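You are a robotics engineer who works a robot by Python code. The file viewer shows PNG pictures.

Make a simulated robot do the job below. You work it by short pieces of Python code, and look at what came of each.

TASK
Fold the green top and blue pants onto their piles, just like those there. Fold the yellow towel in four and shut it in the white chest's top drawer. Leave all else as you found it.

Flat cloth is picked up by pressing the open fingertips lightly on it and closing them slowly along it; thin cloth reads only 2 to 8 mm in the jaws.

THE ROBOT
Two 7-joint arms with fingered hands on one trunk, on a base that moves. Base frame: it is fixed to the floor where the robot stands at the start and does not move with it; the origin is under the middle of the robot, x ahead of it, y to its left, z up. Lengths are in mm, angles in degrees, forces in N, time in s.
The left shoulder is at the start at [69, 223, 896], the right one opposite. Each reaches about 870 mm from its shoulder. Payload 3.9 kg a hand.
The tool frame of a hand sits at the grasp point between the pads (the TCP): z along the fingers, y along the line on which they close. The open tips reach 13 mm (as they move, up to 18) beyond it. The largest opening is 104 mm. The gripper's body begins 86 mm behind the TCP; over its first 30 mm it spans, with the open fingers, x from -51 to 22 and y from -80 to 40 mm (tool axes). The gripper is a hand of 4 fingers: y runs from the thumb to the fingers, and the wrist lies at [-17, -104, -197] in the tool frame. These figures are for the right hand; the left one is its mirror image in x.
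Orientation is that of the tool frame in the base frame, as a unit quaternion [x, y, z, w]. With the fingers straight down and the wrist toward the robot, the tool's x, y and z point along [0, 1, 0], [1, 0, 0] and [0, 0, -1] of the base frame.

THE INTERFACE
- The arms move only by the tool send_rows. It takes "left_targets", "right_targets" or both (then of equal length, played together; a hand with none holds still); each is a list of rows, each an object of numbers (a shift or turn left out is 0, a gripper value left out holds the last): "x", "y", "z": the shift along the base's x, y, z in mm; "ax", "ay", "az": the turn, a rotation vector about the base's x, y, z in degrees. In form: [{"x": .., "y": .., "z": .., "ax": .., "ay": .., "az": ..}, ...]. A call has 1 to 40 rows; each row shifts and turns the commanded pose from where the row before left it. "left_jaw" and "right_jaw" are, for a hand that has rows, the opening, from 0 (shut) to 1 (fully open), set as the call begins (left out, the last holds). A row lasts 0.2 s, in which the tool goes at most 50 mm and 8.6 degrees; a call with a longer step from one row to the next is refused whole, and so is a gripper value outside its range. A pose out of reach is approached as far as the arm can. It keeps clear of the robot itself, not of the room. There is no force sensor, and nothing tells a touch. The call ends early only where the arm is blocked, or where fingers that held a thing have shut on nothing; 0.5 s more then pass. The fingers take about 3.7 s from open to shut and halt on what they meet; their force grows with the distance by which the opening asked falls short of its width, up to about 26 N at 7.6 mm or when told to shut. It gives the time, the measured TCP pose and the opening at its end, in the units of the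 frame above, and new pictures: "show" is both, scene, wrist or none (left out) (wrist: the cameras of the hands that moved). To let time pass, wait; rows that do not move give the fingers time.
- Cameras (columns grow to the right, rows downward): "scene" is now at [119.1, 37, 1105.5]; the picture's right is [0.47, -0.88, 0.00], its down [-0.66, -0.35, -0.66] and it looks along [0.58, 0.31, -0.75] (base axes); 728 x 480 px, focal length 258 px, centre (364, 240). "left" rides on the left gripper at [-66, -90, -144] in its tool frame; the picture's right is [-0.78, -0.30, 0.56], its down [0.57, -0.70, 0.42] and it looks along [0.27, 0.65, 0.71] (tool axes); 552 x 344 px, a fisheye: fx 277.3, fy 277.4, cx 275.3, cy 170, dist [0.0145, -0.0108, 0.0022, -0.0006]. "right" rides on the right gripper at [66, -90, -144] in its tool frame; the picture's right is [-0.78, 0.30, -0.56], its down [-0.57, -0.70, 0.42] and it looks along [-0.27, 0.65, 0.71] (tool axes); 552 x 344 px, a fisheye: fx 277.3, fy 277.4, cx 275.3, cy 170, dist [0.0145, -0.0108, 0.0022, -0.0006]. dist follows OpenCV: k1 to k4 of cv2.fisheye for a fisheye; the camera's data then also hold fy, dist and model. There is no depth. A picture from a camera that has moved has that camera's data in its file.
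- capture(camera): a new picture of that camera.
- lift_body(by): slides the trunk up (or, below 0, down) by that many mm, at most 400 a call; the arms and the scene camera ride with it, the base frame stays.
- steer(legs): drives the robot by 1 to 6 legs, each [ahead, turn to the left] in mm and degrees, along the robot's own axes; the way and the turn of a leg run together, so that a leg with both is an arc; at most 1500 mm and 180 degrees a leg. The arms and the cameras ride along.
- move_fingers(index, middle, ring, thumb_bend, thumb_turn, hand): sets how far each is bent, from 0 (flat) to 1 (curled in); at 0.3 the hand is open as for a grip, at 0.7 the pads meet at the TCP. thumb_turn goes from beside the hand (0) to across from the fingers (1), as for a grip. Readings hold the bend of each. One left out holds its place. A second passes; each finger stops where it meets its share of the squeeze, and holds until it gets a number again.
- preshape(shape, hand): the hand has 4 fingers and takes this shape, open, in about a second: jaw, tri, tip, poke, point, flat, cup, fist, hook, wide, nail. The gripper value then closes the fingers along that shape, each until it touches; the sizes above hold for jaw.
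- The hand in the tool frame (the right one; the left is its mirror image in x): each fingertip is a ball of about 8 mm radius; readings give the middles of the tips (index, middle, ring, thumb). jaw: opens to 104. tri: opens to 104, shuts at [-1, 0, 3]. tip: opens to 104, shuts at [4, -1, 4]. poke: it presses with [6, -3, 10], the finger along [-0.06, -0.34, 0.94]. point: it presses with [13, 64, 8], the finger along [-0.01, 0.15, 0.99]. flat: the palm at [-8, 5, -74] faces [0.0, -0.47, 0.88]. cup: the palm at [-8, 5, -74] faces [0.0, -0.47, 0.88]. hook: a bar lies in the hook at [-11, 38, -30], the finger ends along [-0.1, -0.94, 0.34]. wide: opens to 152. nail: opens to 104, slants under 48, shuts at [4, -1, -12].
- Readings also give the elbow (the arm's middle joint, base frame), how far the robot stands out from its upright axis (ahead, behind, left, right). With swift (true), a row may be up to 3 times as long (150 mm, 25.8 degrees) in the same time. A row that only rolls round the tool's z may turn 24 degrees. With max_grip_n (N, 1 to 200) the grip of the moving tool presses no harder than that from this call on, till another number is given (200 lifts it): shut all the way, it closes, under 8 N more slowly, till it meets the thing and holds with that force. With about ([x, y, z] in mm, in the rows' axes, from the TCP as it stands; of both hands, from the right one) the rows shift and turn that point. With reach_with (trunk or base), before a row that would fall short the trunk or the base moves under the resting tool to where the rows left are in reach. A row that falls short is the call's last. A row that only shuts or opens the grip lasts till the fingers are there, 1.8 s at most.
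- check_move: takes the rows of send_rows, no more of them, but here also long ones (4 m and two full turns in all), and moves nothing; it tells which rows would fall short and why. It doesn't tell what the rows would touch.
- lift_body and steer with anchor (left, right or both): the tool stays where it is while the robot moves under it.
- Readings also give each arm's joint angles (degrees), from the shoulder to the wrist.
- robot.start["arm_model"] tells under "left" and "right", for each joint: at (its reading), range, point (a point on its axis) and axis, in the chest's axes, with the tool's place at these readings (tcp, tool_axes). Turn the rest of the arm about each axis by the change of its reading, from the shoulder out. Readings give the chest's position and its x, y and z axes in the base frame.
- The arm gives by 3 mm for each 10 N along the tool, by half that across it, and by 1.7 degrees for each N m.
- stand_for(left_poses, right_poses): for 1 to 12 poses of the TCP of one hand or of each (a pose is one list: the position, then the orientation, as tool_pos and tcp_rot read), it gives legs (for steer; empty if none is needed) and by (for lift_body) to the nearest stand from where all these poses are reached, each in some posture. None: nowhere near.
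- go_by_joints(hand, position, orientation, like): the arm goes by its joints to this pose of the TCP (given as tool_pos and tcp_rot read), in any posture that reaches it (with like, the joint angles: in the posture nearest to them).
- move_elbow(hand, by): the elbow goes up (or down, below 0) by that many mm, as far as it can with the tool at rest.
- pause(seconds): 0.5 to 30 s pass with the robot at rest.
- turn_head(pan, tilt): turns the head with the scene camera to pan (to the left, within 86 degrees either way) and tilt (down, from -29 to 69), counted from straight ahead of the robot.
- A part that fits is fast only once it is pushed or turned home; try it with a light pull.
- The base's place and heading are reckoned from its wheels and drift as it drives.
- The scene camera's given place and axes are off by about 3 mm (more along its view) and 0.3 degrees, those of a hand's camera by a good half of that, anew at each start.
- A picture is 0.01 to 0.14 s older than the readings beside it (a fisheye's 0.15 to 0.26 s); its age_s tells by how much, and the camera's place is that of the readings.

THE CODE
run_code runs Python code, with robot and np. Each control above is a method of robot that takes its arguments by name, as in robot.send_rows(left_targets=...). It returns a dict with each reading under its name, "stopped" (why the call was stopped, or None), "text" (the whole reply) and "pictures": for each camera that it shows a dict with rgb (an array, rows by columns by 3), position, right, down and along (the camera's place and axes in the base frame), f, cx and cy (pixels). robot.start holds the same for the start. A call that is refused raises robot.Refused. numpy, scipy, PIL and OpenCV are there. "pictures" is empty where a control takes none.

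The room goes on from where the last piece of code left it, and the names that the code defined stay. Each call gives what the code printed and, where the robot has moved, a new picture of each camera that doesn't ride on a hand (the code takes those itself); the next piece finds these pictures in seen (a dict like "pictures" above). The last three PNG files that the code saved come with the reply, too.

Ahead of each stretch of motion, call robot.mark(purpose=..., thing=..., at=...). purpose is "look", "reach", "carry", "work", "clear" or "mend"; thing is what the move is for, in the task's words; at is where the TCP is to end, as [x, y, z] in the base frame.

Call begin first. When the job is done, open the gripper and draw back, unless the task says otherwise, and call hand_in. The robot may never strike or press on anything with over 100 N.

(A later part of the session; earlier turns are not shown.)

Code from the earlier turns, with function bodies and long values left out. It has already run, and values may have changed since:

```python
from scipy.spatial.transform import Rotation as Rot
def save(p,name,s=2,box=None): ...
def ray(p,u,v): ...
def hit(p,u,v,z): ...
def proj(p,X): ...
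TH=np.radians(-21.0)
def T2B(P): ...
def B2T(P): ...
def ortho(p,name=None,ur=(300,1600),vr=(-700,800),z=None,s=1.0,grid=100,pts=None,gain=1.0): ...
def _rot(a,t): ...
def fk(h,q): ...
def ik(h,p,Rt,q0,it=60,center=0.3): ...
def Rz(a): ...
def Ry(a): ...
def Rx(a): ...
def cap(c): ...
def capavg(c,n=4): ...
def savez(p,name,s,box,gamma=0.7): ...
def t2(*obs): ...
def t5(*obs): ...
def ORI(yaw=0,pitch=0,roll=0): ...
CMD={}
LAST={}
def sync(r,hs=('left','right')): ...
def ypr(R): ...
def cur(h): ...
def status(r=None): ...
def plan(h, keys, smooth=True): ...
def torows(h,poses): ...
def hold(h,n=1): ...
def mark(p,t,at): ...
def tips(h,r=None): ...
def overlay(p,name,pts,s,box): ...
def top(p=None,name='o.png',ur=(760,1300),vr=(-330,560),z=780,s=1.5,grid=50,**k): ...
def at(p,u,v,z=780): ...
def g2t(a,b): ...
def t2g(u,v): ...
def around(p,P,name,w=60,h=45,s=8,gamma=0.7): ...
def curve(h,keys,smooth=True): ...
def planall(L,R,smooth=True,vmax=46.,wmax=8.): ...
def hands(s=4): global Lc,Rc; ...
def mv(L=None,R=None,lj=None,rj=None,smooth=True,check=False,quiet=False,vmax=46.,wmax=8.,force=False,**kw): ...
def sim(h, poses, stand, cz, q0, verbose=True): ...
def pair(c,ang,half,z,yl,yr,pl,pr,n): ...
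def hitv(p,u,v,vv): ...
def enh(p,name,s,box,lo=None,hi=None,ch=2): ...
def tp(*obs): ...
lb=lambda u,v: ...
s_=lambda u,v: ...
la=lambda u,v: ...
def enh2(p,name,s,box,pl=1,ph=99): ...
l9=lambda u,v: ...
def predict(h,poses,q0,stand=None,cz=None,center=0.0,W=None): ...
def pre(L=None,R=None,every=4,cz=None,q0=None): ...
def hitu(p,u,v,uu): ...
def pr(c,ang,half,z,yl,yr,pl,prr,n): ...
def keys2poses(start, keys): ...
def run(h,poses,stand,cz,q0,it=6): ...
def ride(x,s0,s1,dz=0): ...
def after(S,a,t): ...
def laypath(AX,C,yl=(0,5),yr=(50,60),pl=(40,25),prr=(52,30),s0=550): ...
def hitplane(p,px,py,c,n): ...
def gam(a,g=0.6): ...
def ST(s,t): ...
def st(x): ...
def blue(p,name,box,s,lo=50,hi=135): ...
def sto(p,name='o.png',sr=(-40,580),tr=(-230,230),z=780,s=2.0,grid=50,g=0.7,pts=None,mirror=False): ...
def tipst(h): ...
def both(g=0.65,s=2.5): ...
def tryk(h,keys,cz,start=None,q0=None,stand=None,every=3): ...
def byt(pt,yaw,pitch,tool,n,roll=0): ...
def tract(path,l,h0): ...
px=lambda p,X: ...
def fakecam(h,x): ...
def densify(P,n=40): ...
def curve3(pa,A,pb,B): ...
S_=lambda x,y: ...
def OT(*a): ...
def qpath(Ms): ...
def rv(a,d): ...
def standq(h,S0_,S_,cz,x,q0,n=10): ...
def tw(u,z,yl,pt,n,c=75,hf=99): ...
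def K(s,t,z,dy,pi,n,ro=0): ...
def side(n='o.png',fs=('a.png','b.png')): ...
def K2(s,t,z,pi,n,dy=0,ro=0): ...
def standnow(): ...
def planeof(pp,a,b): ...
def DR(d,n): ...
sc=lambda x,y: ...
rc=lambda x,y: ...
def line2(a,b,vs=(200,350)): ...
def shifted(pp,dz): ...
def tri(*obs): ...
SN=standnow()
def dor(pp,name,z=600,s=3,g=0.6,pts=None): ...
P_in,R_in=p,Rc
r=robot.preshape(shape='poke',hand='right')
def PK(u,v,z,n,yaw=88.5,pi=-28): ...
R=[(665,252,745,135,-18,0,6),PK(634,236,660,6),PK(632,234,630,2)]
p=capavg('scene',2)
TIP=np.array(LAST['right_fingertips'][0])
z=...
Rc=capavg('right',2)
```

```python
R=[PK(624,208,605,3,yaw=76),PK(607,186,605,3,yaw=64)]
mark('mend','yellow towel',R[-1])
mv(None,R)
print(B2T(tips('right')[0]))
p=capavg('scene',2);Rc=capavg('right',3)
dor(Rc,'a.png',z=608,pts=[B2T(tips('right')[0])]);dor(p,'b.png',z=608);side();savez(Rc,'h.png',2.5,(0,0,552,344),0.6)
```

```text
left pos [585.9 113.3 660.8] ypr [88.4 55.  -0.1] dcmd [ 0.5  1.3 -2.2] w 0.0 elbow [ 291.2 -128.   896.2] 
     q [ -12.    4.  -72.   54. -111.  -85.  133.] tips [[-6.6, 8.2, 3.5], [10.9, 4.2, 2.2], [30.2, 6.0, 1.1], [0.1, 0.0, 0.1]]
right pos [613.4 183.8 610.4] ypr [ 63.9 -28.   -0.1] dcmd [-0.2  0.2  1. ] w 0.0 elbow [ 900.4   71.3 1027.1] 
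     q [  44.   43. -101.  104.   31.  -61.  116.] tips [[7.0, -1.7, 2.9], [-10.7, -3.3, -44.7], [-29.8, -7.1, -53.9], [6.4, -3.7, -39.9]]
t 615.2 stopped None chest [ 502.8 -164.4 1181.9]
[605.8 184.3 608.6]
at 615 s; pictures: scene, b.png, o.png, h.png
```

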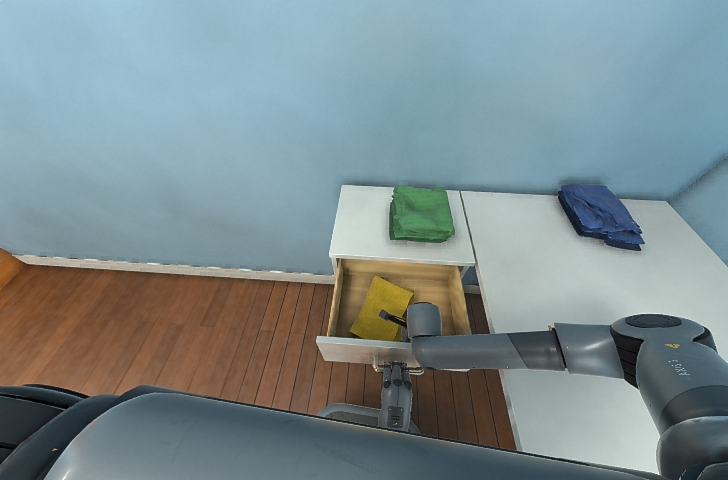

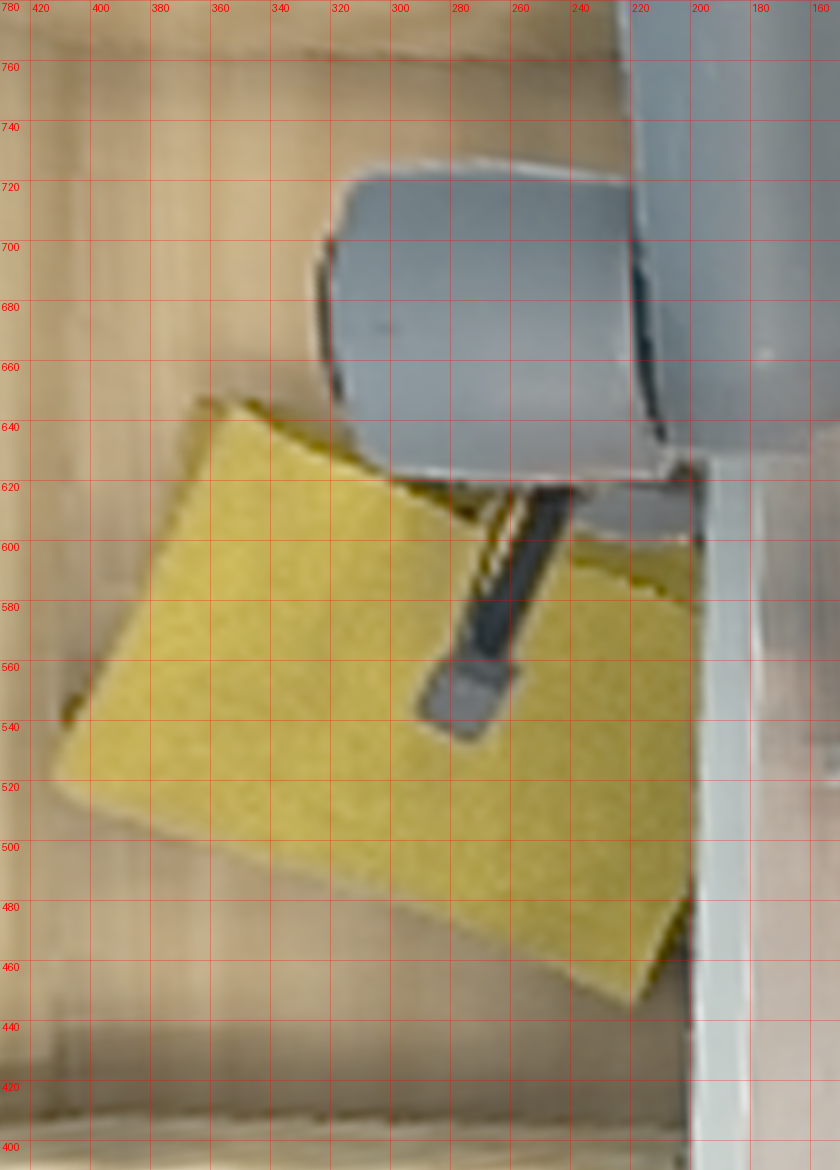

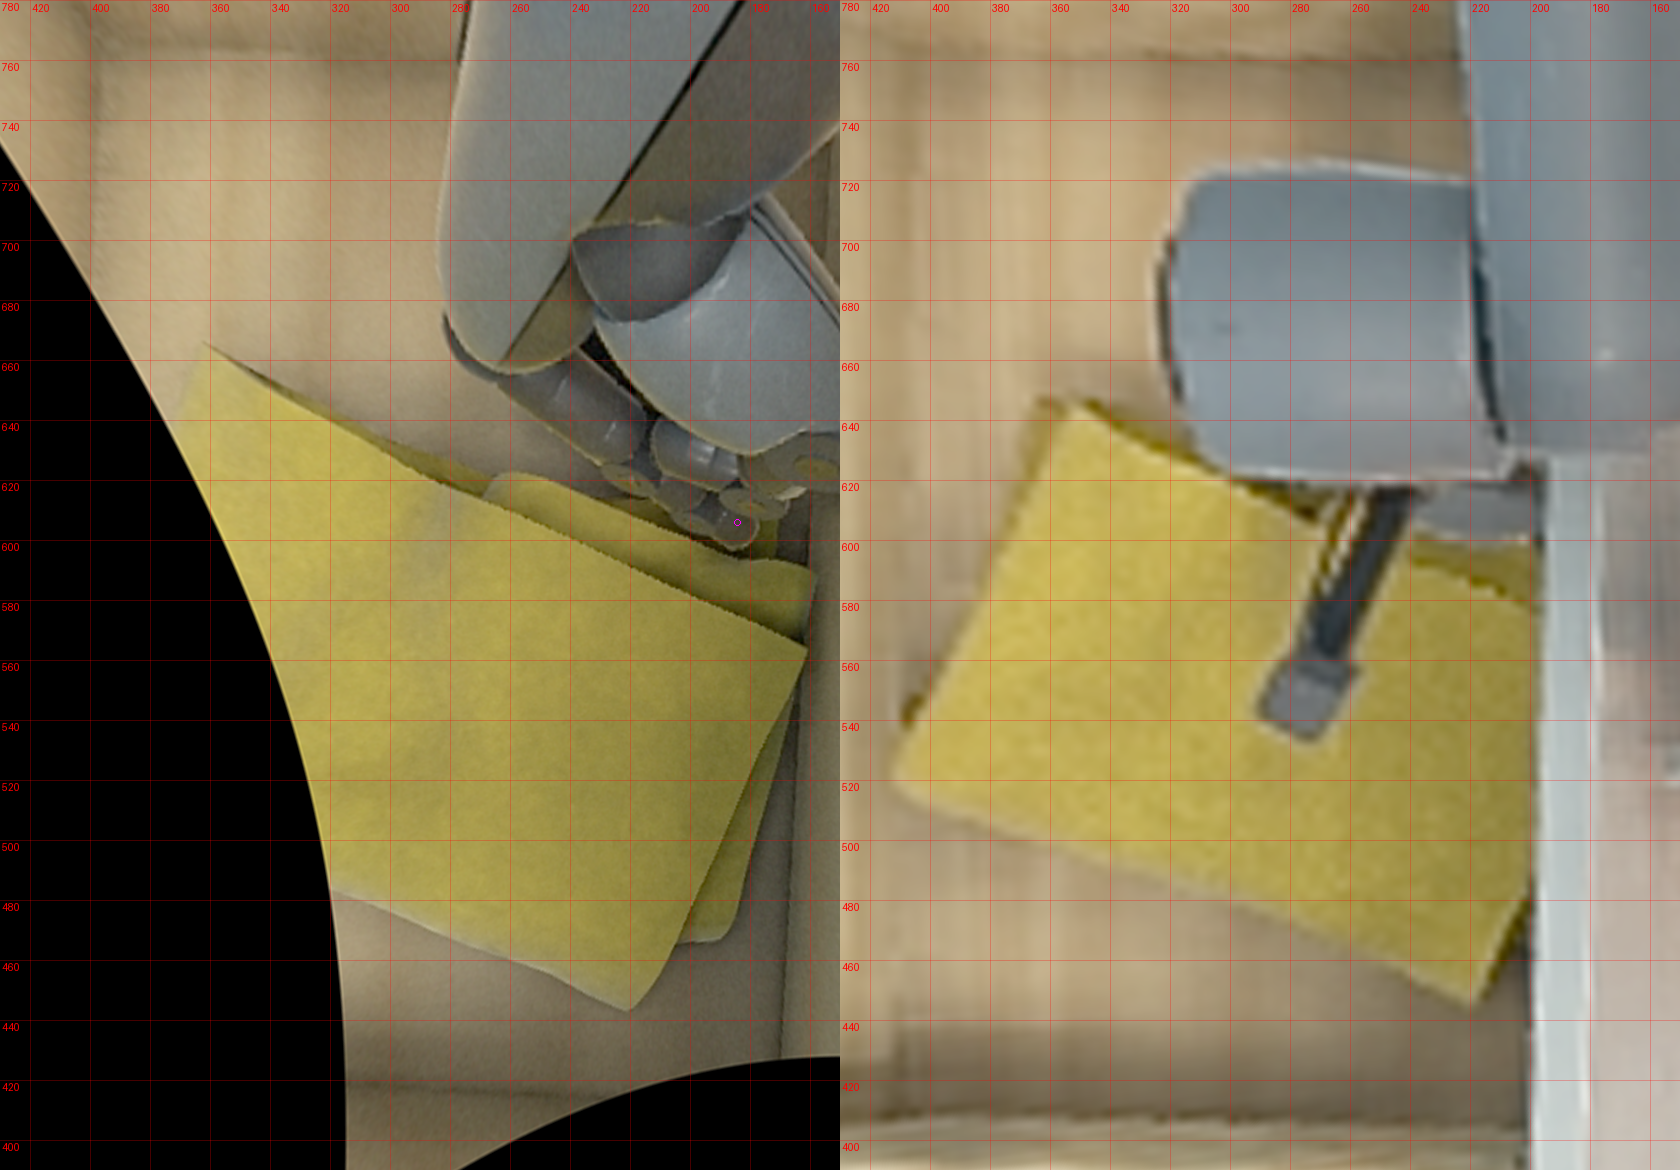

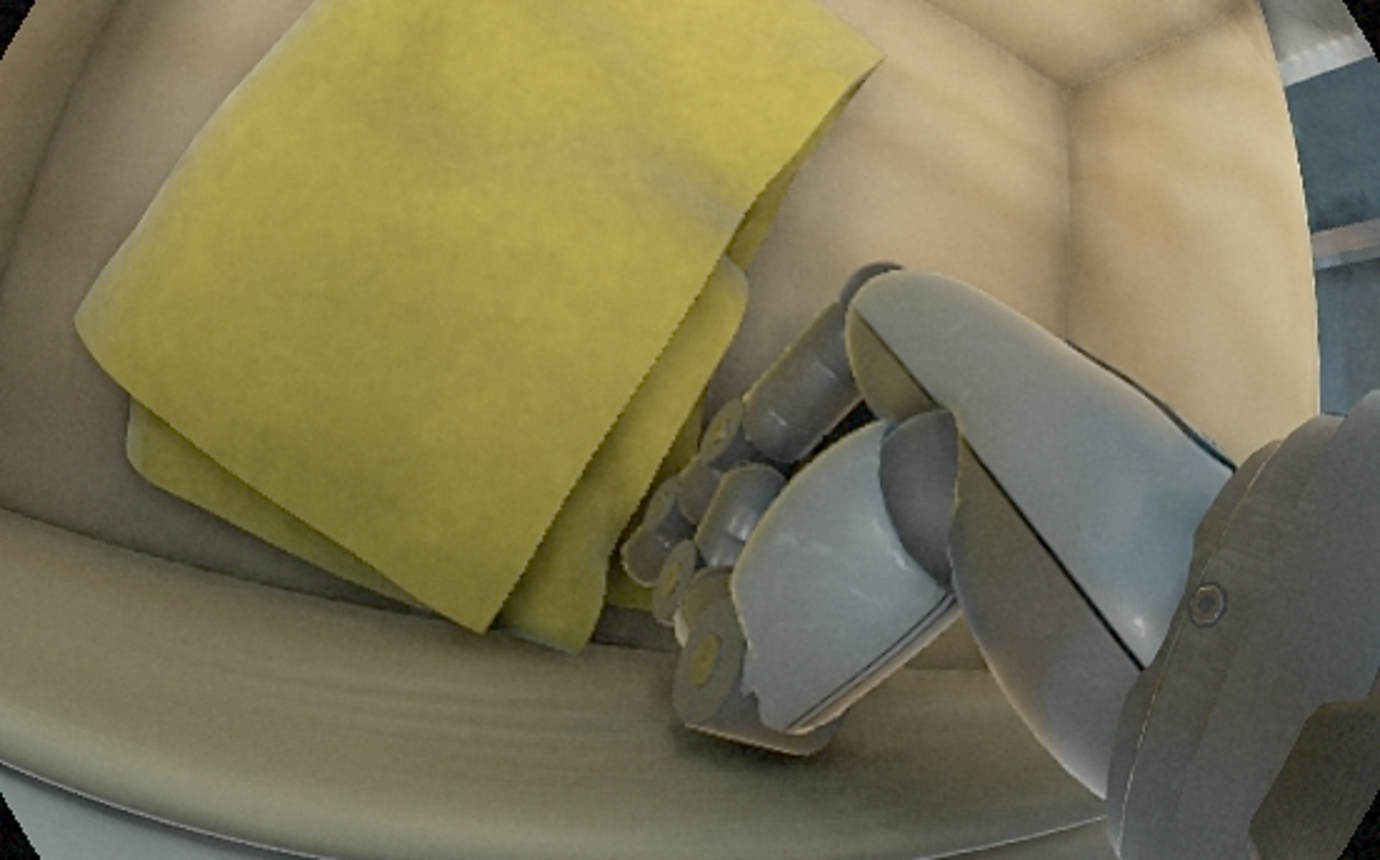

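```python
R=[PK(612,196,632,2,yaw=66,pi=-28),PK(622,265,672,4,yaw=80,pi=-14),PK(622,338,655,4,yaw=88.5,pi=6),PK(622,344,624,2,yaw=88.5,pi=8)]
tryk('right',R+[PK(622,344,614,1,pi=8),PK(596,374,614,4,yaw=98,pi=15)],1183,stand=SN,every=3)
mark('mend','yellow towel',R[-1])
mv(None,R)
for z in (618,614,610):
    mv(None,[PK(622,344,z,1,pi=8)],quiet=True)
    e=B2T(np.array(LAST['right_tool_pos'])-CMD['right'][0]);print(z,e,B2T(tips('right')[0]),LAST['right_fingertips'][0])
    if e[2]>1.6 or B2T(tips('right')[0])[2]-z>2.2: break
zc=z
p=capavg('scene',2);Rc=capavg('right',2)
savez(p,'s.png',6,(320,220,500,370),0.8);savez(Rc,'h.png',2.5,(0,0,552,344),0.7)
```

```text
right 0 [616. 189. 623.  65. -28.   0.] q [  46.   44. -101.  106.   32.  -61.  114.] e 0 elbow [ 905.   74. 1036.]
right 3 [624. 229. 656.  73. -21.   0.] q [  50.   46. -101.  109.   29.  -63.  110.] e 0 elbow [ 911.   87. 1058.]
right 6 [629. 282. 672.  82.  -9.   0.] q [  52.   47. -103.  106.   16.  -60.  108.] e 0 elbow [ 910.   92. 1065.]
right 9 [629. 336. 659.  88.   6.   0.] q [  49.   43. -103.   94.   -6.  -54.  114.] e 0 elbow [ 898.   88. 1043.]
right 12 [629. 342. 618.  88.   8.   0.] q [  45.   37. -104.   83.  -12.  -50.  119.] e 0 elbow [ 878.   82. 1017.]
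right 15 [610. 365. 618.  96.  13.   0.] q [  46.   35. -104.   76.  -22.  -44.  122.] e 0 elbow [ 865.   86. 1011.]
right 16 [603. 373. 618.  98.  15.   0.] q [  46.   34. -104.   73.  -26.  -42.  124.] e 0 elbow [ 861.   87. 1009.]
left pos [586.2 113.5 660.2] ypr [88.5 55.  -0.2] dcmd [ 0.7  1.5 -2.8] w 0.0 elbow [ 292.3 -127.7  896.9] 
     q [ -12.    4.  -72.   54. -111.  -85.  134.] tips [[-6.6, 8.2, 3.5], [10.9, 4.2, 2.2], [30.2, 6.0, 1.1], [0.0, 1.0, -0.6]]
right pos [627.3 344.6 636.2] ypr [88.4  7.9  0.1] dcmd [-1.6  2.7  8.2] w 0.0 elbow [ 884.6   84.4 1026.8] 
     q [  47.   40. -103.   87.  -10.  -52.  117.] tips [[7.0, -1.7, 2.9], [-10.7, -3.3, -44.7], [-29.8, -7.1, -53.9], [6.4, -3.7, -39.9]]
t 618.2 stopped stopped in row 12 (right hand): the arm was blocked; the commanded pose is now the measured one chest [ 502.4 -164.5 1182.6]
t: 618.2
left_tool_pos: [587.9, -104.1, 660.2]
left_tcp_rot: [0.174, 0.87, 0.453, 0.092]
left_grip_width: 0.0
left_shape: jaw
left_bend: [0.69, 0.72, 0.7, 0.74, 1.0]
left_fingertips: [[-6.6, 8.2, 3.5], [10.9, 4.2, 2.2], [30.2, 6.0, 1.1], [0.0, 1.0, -0.6]]
left_joint angles: [-11.8, 3.7, -72.2, 53.6, -110.7, -84.9, 133.7]
left_elbow: [227.1, -224.0, 896.9]
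right_tool_pos: [709.1, 96.9, 636.2]
right
Traceback (most recent call last):
  File "code204", line 4, in <module>
    mv(None,R)
    ~~^^^^^^^^
  File "code42", line 22, in mv
    status(r);print(r['text'][:400]); sync(r,list(PS));raise RuntimeError('stopped: '+str(r['stopped']))
                                                       ^^^^^^^^^^^^^^^^^^^^^^^^^^^^^^^^^^^^^^^^^^^^^^^^^
RuntimeError: stopped: stopped in row 12 (right hand): the arm was blocked; the commanded pose is now the measured one
at 618 s; pictures: scene
```

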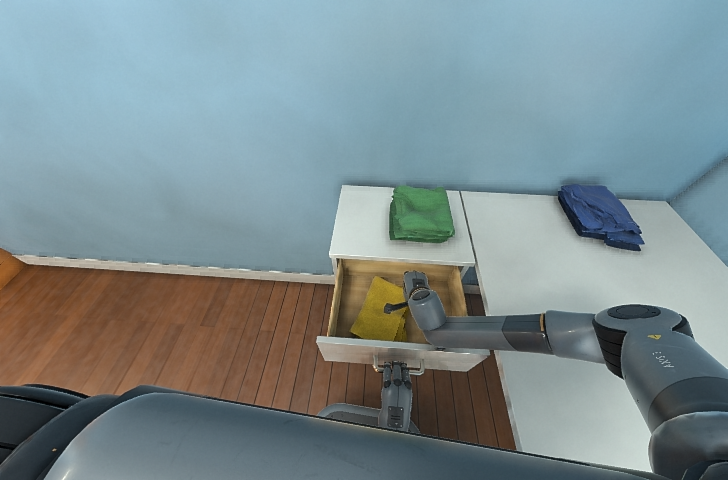

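```python
p=capavg('scene',3);Rc=capavg('right',2);Lc=capavg('left',2)
savez(p,'s.png',7,(350,250,520,380),0.8);both(0.7,2)
def chain(h):
    S=standnow();Rb=Rz(np.degrees(TH)+S[2]);ob=T2B([S[0],S[1],B2T(LAST['chest position'])[2]])
    x=B2T(LAST[h+'_tool_pos']);R_=Rot.from_quat(LAST[h+'_tcp_rot']).as_matrix()
    q,e,a,P=ik(h,Rb.T@(T2B(x)-ob),Rb.T@R_,np.array(LAST[h+'_joint angles'],float),1,center=0.0)
    return B2T(P@Rb.T+ob)
print(np.round(chain('right')));print(B2T(tips('right')[0]),LAST['right_fingertips'])
```

```text
[[ 662. -109. 1183.]
 [ 730. -100. 1189.]
 [ 783.  -46. 1146.]
 [ 885.   85. 1027.]
 [ 828.  126.  938.]
 [ 641.  214.  816.]
 [ 642.  252.  778.]]
[620.2 343.5 633.1] [[7.0, -1.7, 2.9], [-10.7, -3.3, -44.7], [-29.8, -7.1, -53.9], [6.4, -3.7, -39.9]]
at 618 s; pictures: s.png, h.png
```

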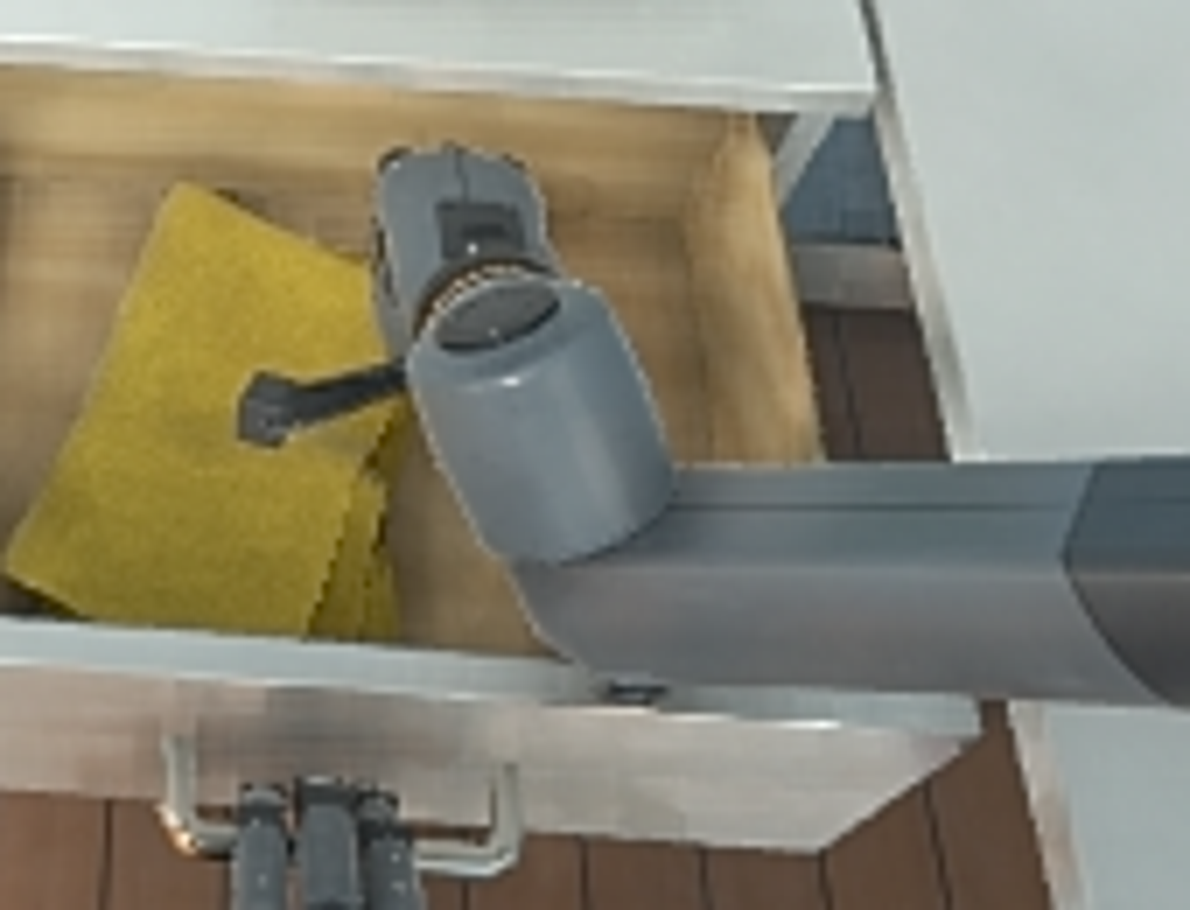

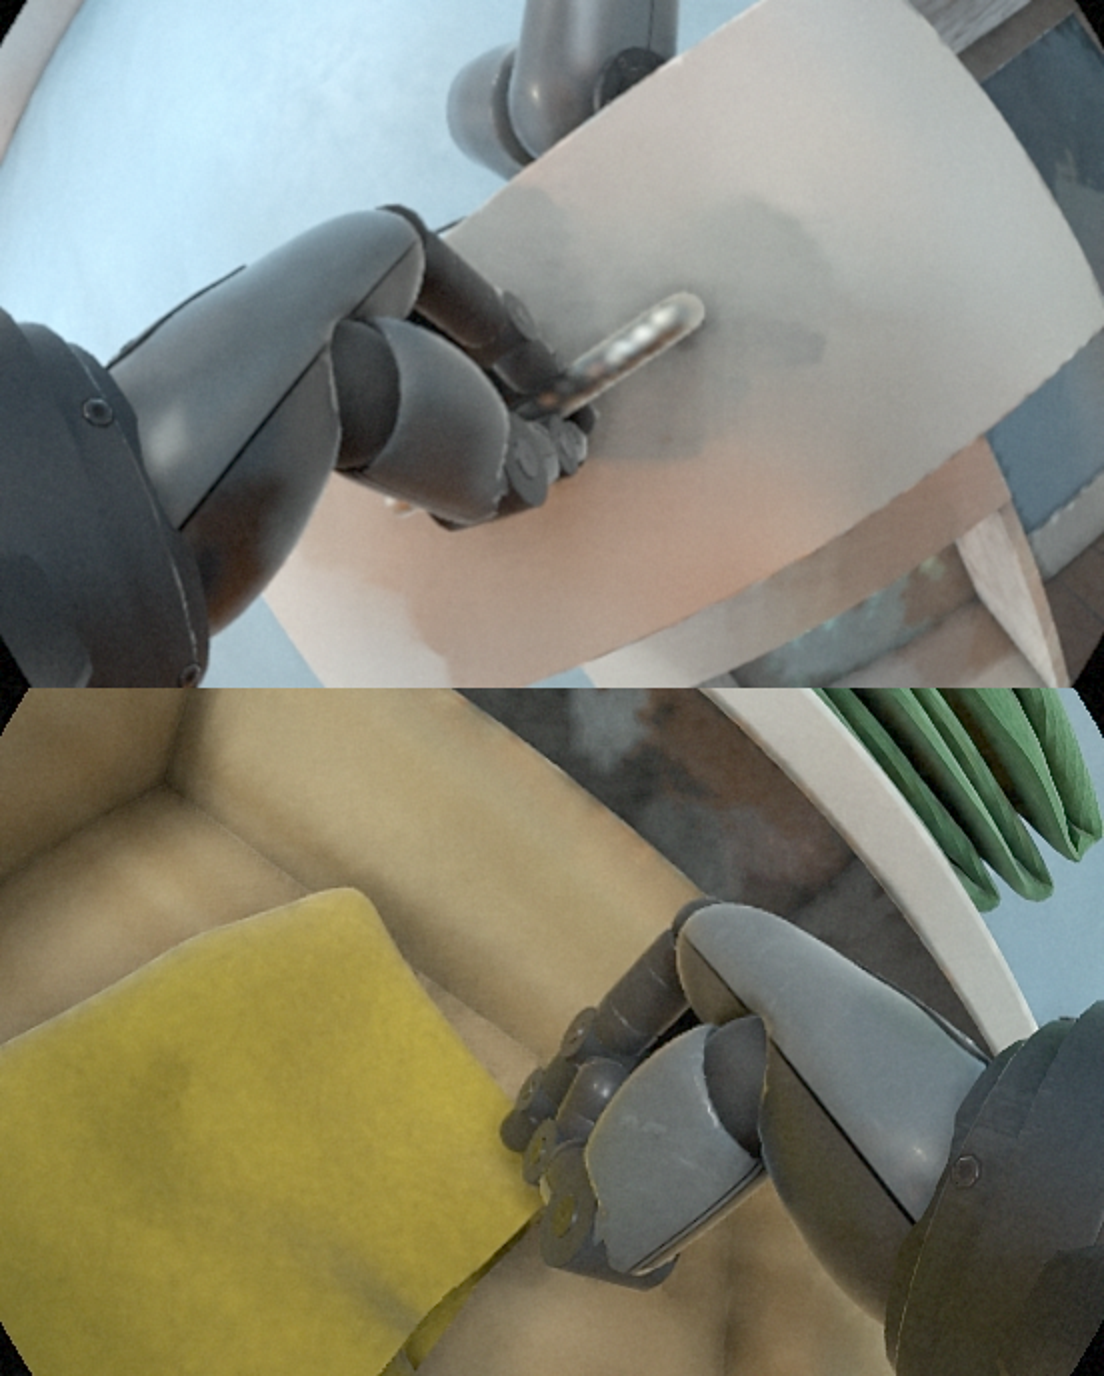

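```python
TIP=np.array([7.0,0,3.5])
mv(None,[PK(621,343,636,2,pi=-2),PK(621,342,626,2,pi=-10)])
print(np.round(chain('right')[-2]))
for z in (620,616,612):
    mv(None,[PK(621,342,z,1,pi=-10)],quiet=True)
    e=B2T(np.array(LAST['right_tool_pos'])-CMD['right'][0]);print(z,e,B2T(tips('right')[0]),LAST['right_fingertips'][0])
    if e[2]>1.6 or B2T(tips('right')[0])[2]-z>2.2: break
zc=z
p=capavg('scene',2);Rc=capavg('right',2);Lc=cap('left')
savez(p,'s.png',7,(350,250,520,380),0.8);both(0.7,2)
```

```text
left pos [586.1 113.6 660.1] ypr [88.6 55.  -0.2] dcmd [ 0.7  1.6 -2.9] w 0.0 elbow [ 292.2 -127.9  896. ] 
     q [ -12.    4.  -72.   54. -111.  -85.  134.] tips [[-6.6, 8.2, 3.5], [10.9, 4.2, 2.2], [30.2, 6.0, 1.1], [0.0, 1.0, -0.6]]
right pos [627.9 342.1 629.9] ypr [ 88.5 -10.2   0.3] dcmd [-0.1 -0.3  0.5] w 0.0 elbow [ 871.   116.8 1057.1] 
     q [  56.   38. -105.   87.   23.  -45.   99.] tips [[7.0, -1.7, 2.9], [-10.7, -3.3, -44.7], [-29.8, -7.1, -53.9], [6.4, -3.7, -39.9]]
t 619.4 stopped None chest [ 502.4 -164.7 1182.6]
[644. 274. 842.]
620 [0.1 0.1 1.1] [621.  340.5 622. ] [7.0, -1.7, 2.9]
616 [0.2 0.4 1.4] [620.6 340.8 618.1] [7.5, -1.7, 3.1]
612 [0.2 0.8 3.2] [621.7 340.8 616.7] [6.4, -2.2, 2.4]
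at 622 s; pictures: scene, s.png, h.png
```

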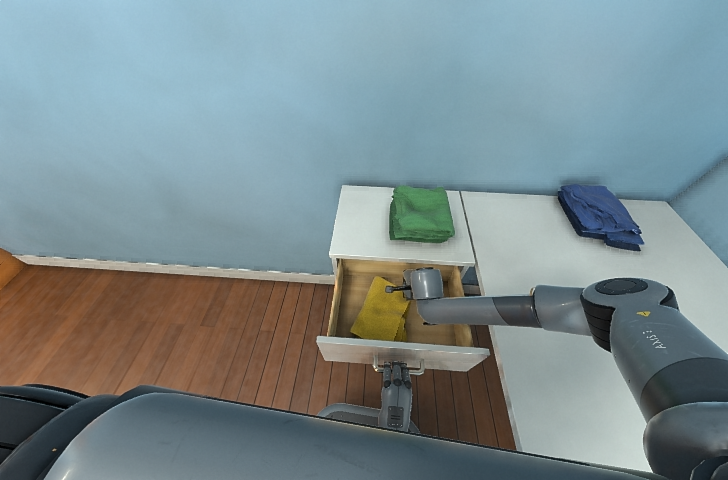

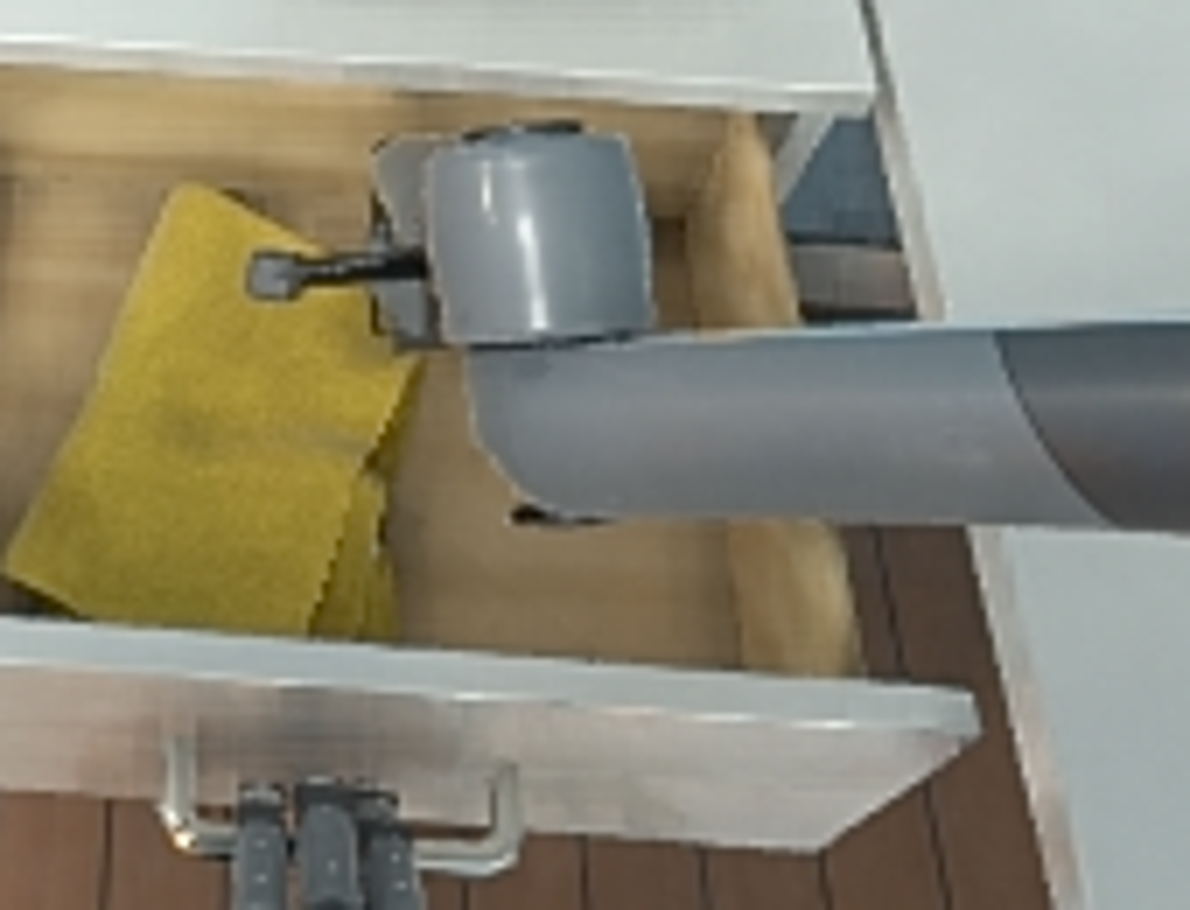

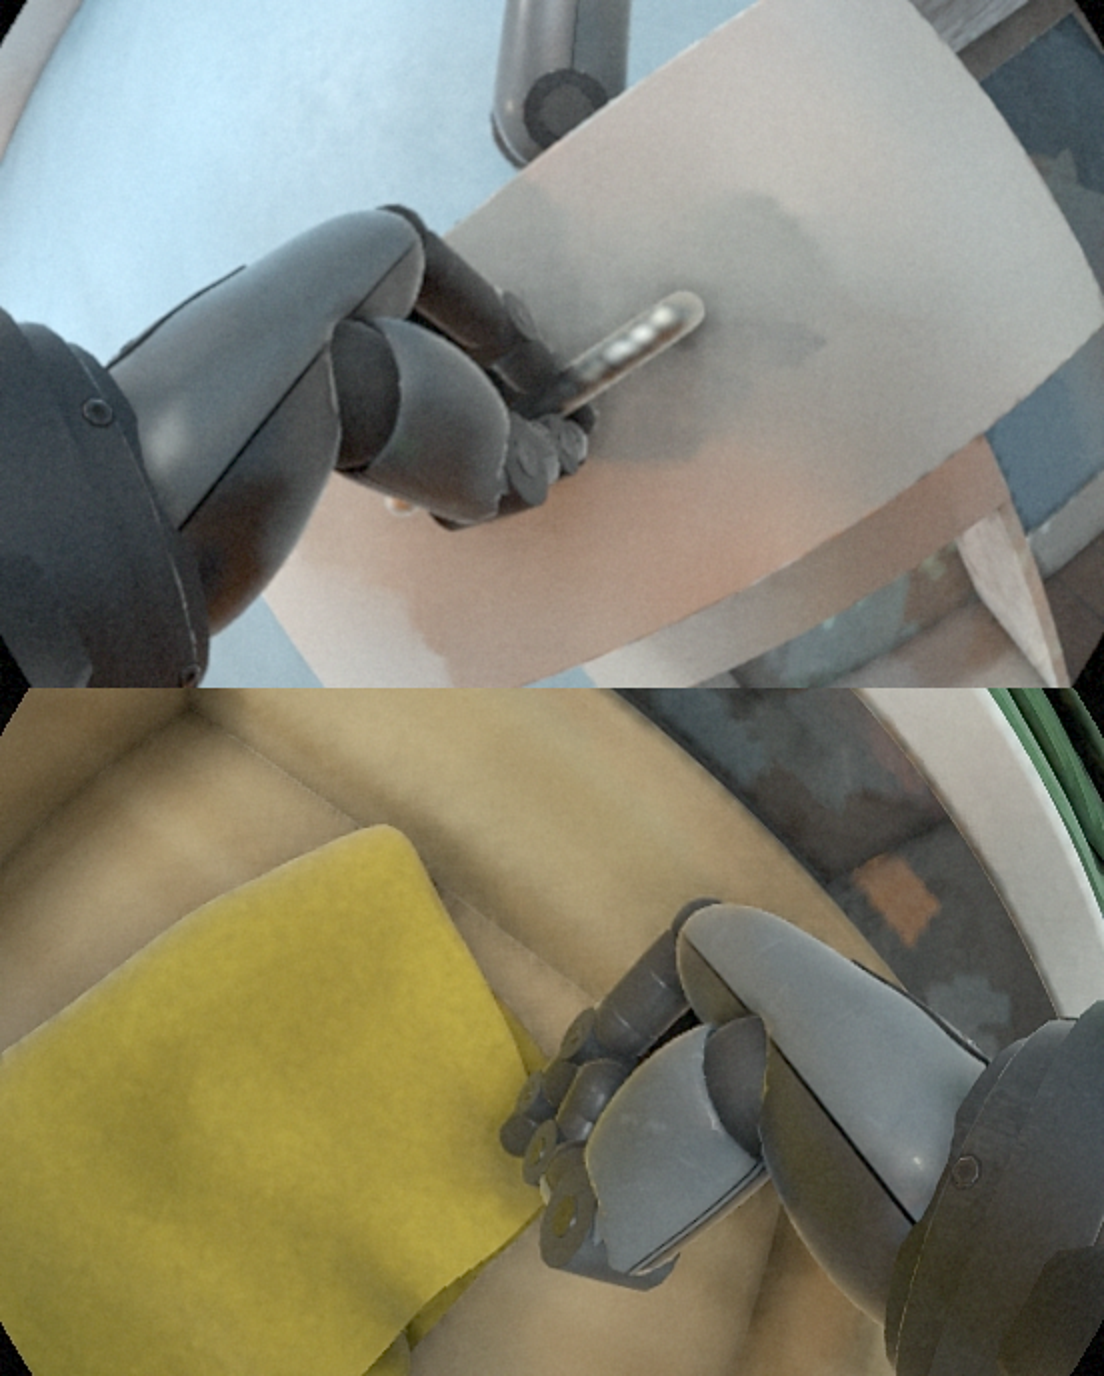

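```python
mv(None,[PK(610,358,613,3,pi=-5)])
p=capavg('scene',3);Rc=capavg('right',2)
savez(p,'s.png',7,(330,245,500,365),0.8);savez(Rc,'h.png',2.5,(0,0,552,344),0.7)
```

```text
left pos [586.1 113.5 660.1] ypr [88.4 55.  -0.1] dcmd [ 0.6  1.5 -2.9] w 0.0 elbow [ 292.1 -127.7  897. ] 
     q [ -12.    4.  -72.   54. -111.  -85.  134.] tips [[-6.7, 9.0, 4.0], [10.9, 4.2, 2.2], [30.2, 6.0, 1.1], [-0.3, 1.1, 0.4]]
right pos [618.2 358.  617.9] ypr [88.5 -4.9  0.2] dcmd [ 1.2 -0.1  1.4] w 0.0 elbow [ 858.3  111.  1036.1] 
     q [  52.   35. -104.   81.   14.  -44.  103.] tips [[6.4, -2.7, 1.9], [-10.7, -3.3, -44.7], [-29.8, -7.1, -53.9], [6.4, -3.7, -39.9]]
t 622.9 stopped None chest [ 502.3 -165.1 1182.6]
at 623 s; pictures: scene, s.png, h.png
```

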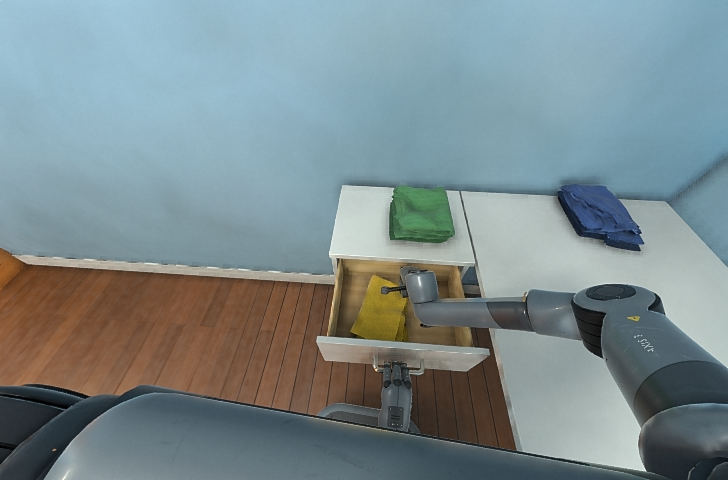

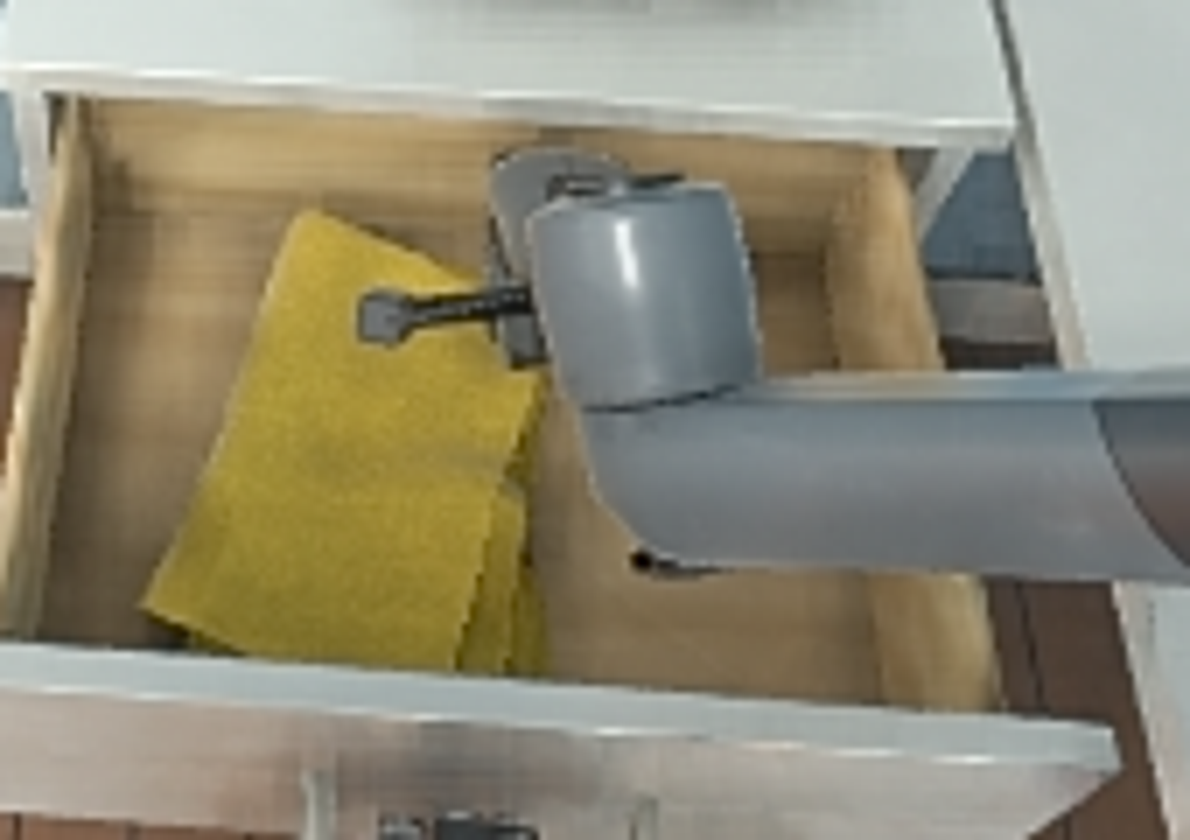

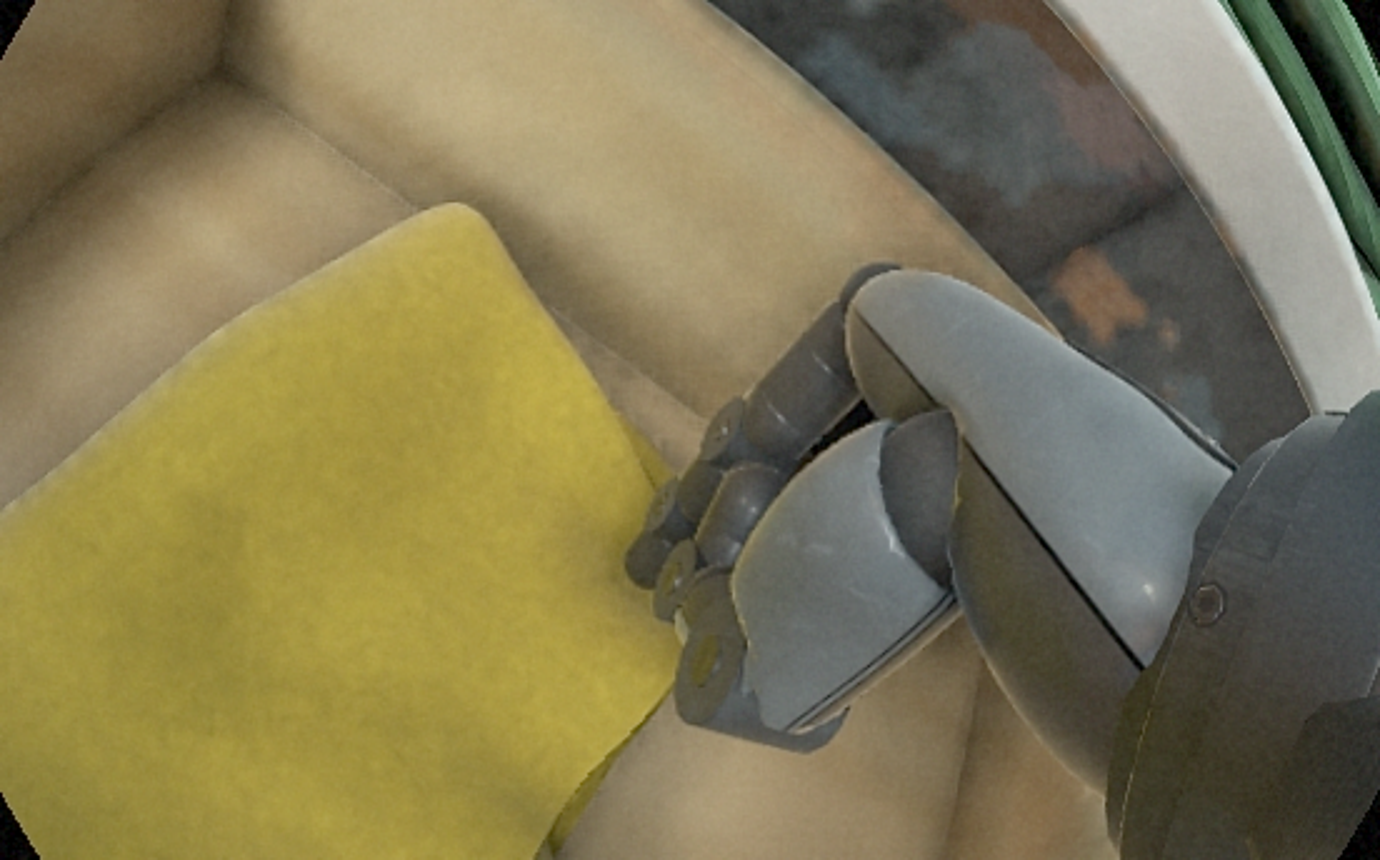

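```python
mv(None,[PK(592,373,613,3,pi=1)])
mark('clear','yellow towel',(705,265,790))
mv(None,[PK(592,370,640,2,pi=-1),PK(620,325,690,3,pi=-6),(705,262,790,105,-10,0,5)])
p=capavg('scene',3);Rc=capavg('right',3)
dor(Rc,'a.png',z=610);dor(p,'b.png',z=610);side()
savez(p,'s.png',7,(330,245,500,365),0.8);savez(Rc,'h.png',2.5,(0,0,552,344),0.7)
```

```text
left pos [586.1 113.5 660.1] ypr [88.4 55.  -0.1] dcmd [ 0.6  1.5 -2.9] w 0.0 elbow [ 292.1 -127.7  897. ] 
     q [ -12.    4.  -72.   54. -111.  -85.  134.] tips [[-6.7, 9.0, 4.0], [10.9, 4.2, 2.2], [30.2, 6.0, 1.1], [-0.3, 1.1, 0.4]]
right pos [599.6 372.8 617.3] ypr [88.5  1.3  0.1] dcmd [ 0.6 -0.   0.8] w 0.0 elbow [ 844.8  106.9 1020. ] 
     q [  50.   31. -102.   77.    4.  -46.  108.] tips [[5.6, -5.4, -0.3], [-10.7, -3.3, -44.7], [-29.8, -7.1, -53.9], [6.4, -3.7, -39.9]]
t 624.0 stopped None chest [ 502.3 -164.8 1182.6]
left pos [586.1 113.8 659.8] ypr [88.6 54.9 -0.2] dcmd [ 0.6  1.8 -3.2] w 0.0 elbow [ 293.  -127.4  896.9] 
     q [ -12.    4.  -72.   53. -111.  -85.  134.] tips [[-6.7, 7.4, 4.2], [10.9, 4.2, 2.2], [29.5, 4.6, 1.2], [-0.3, 1.1, 0.4]]
right pos [705.6 262.7 790.2] ypr [104.9  -9.9  -0.1] dcmd [0.6 0.7 0.2] w 0.0 elbow [ 986.9   38.1 1189.9] 
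     q [  67.   76. -108.  129.   25.  -43.   80.] tips [[6.2, 0.8, 2.8], [-10.7, -3.3, -44.7], [-29.8, -7.1, -53.9], [6.4, -3.7, -39.9]]
t 626.7 stopped None chest [ 502.4 -164.4 1183.7]
at 627 s; pictures: scene, o.png, s.png, h.png
```

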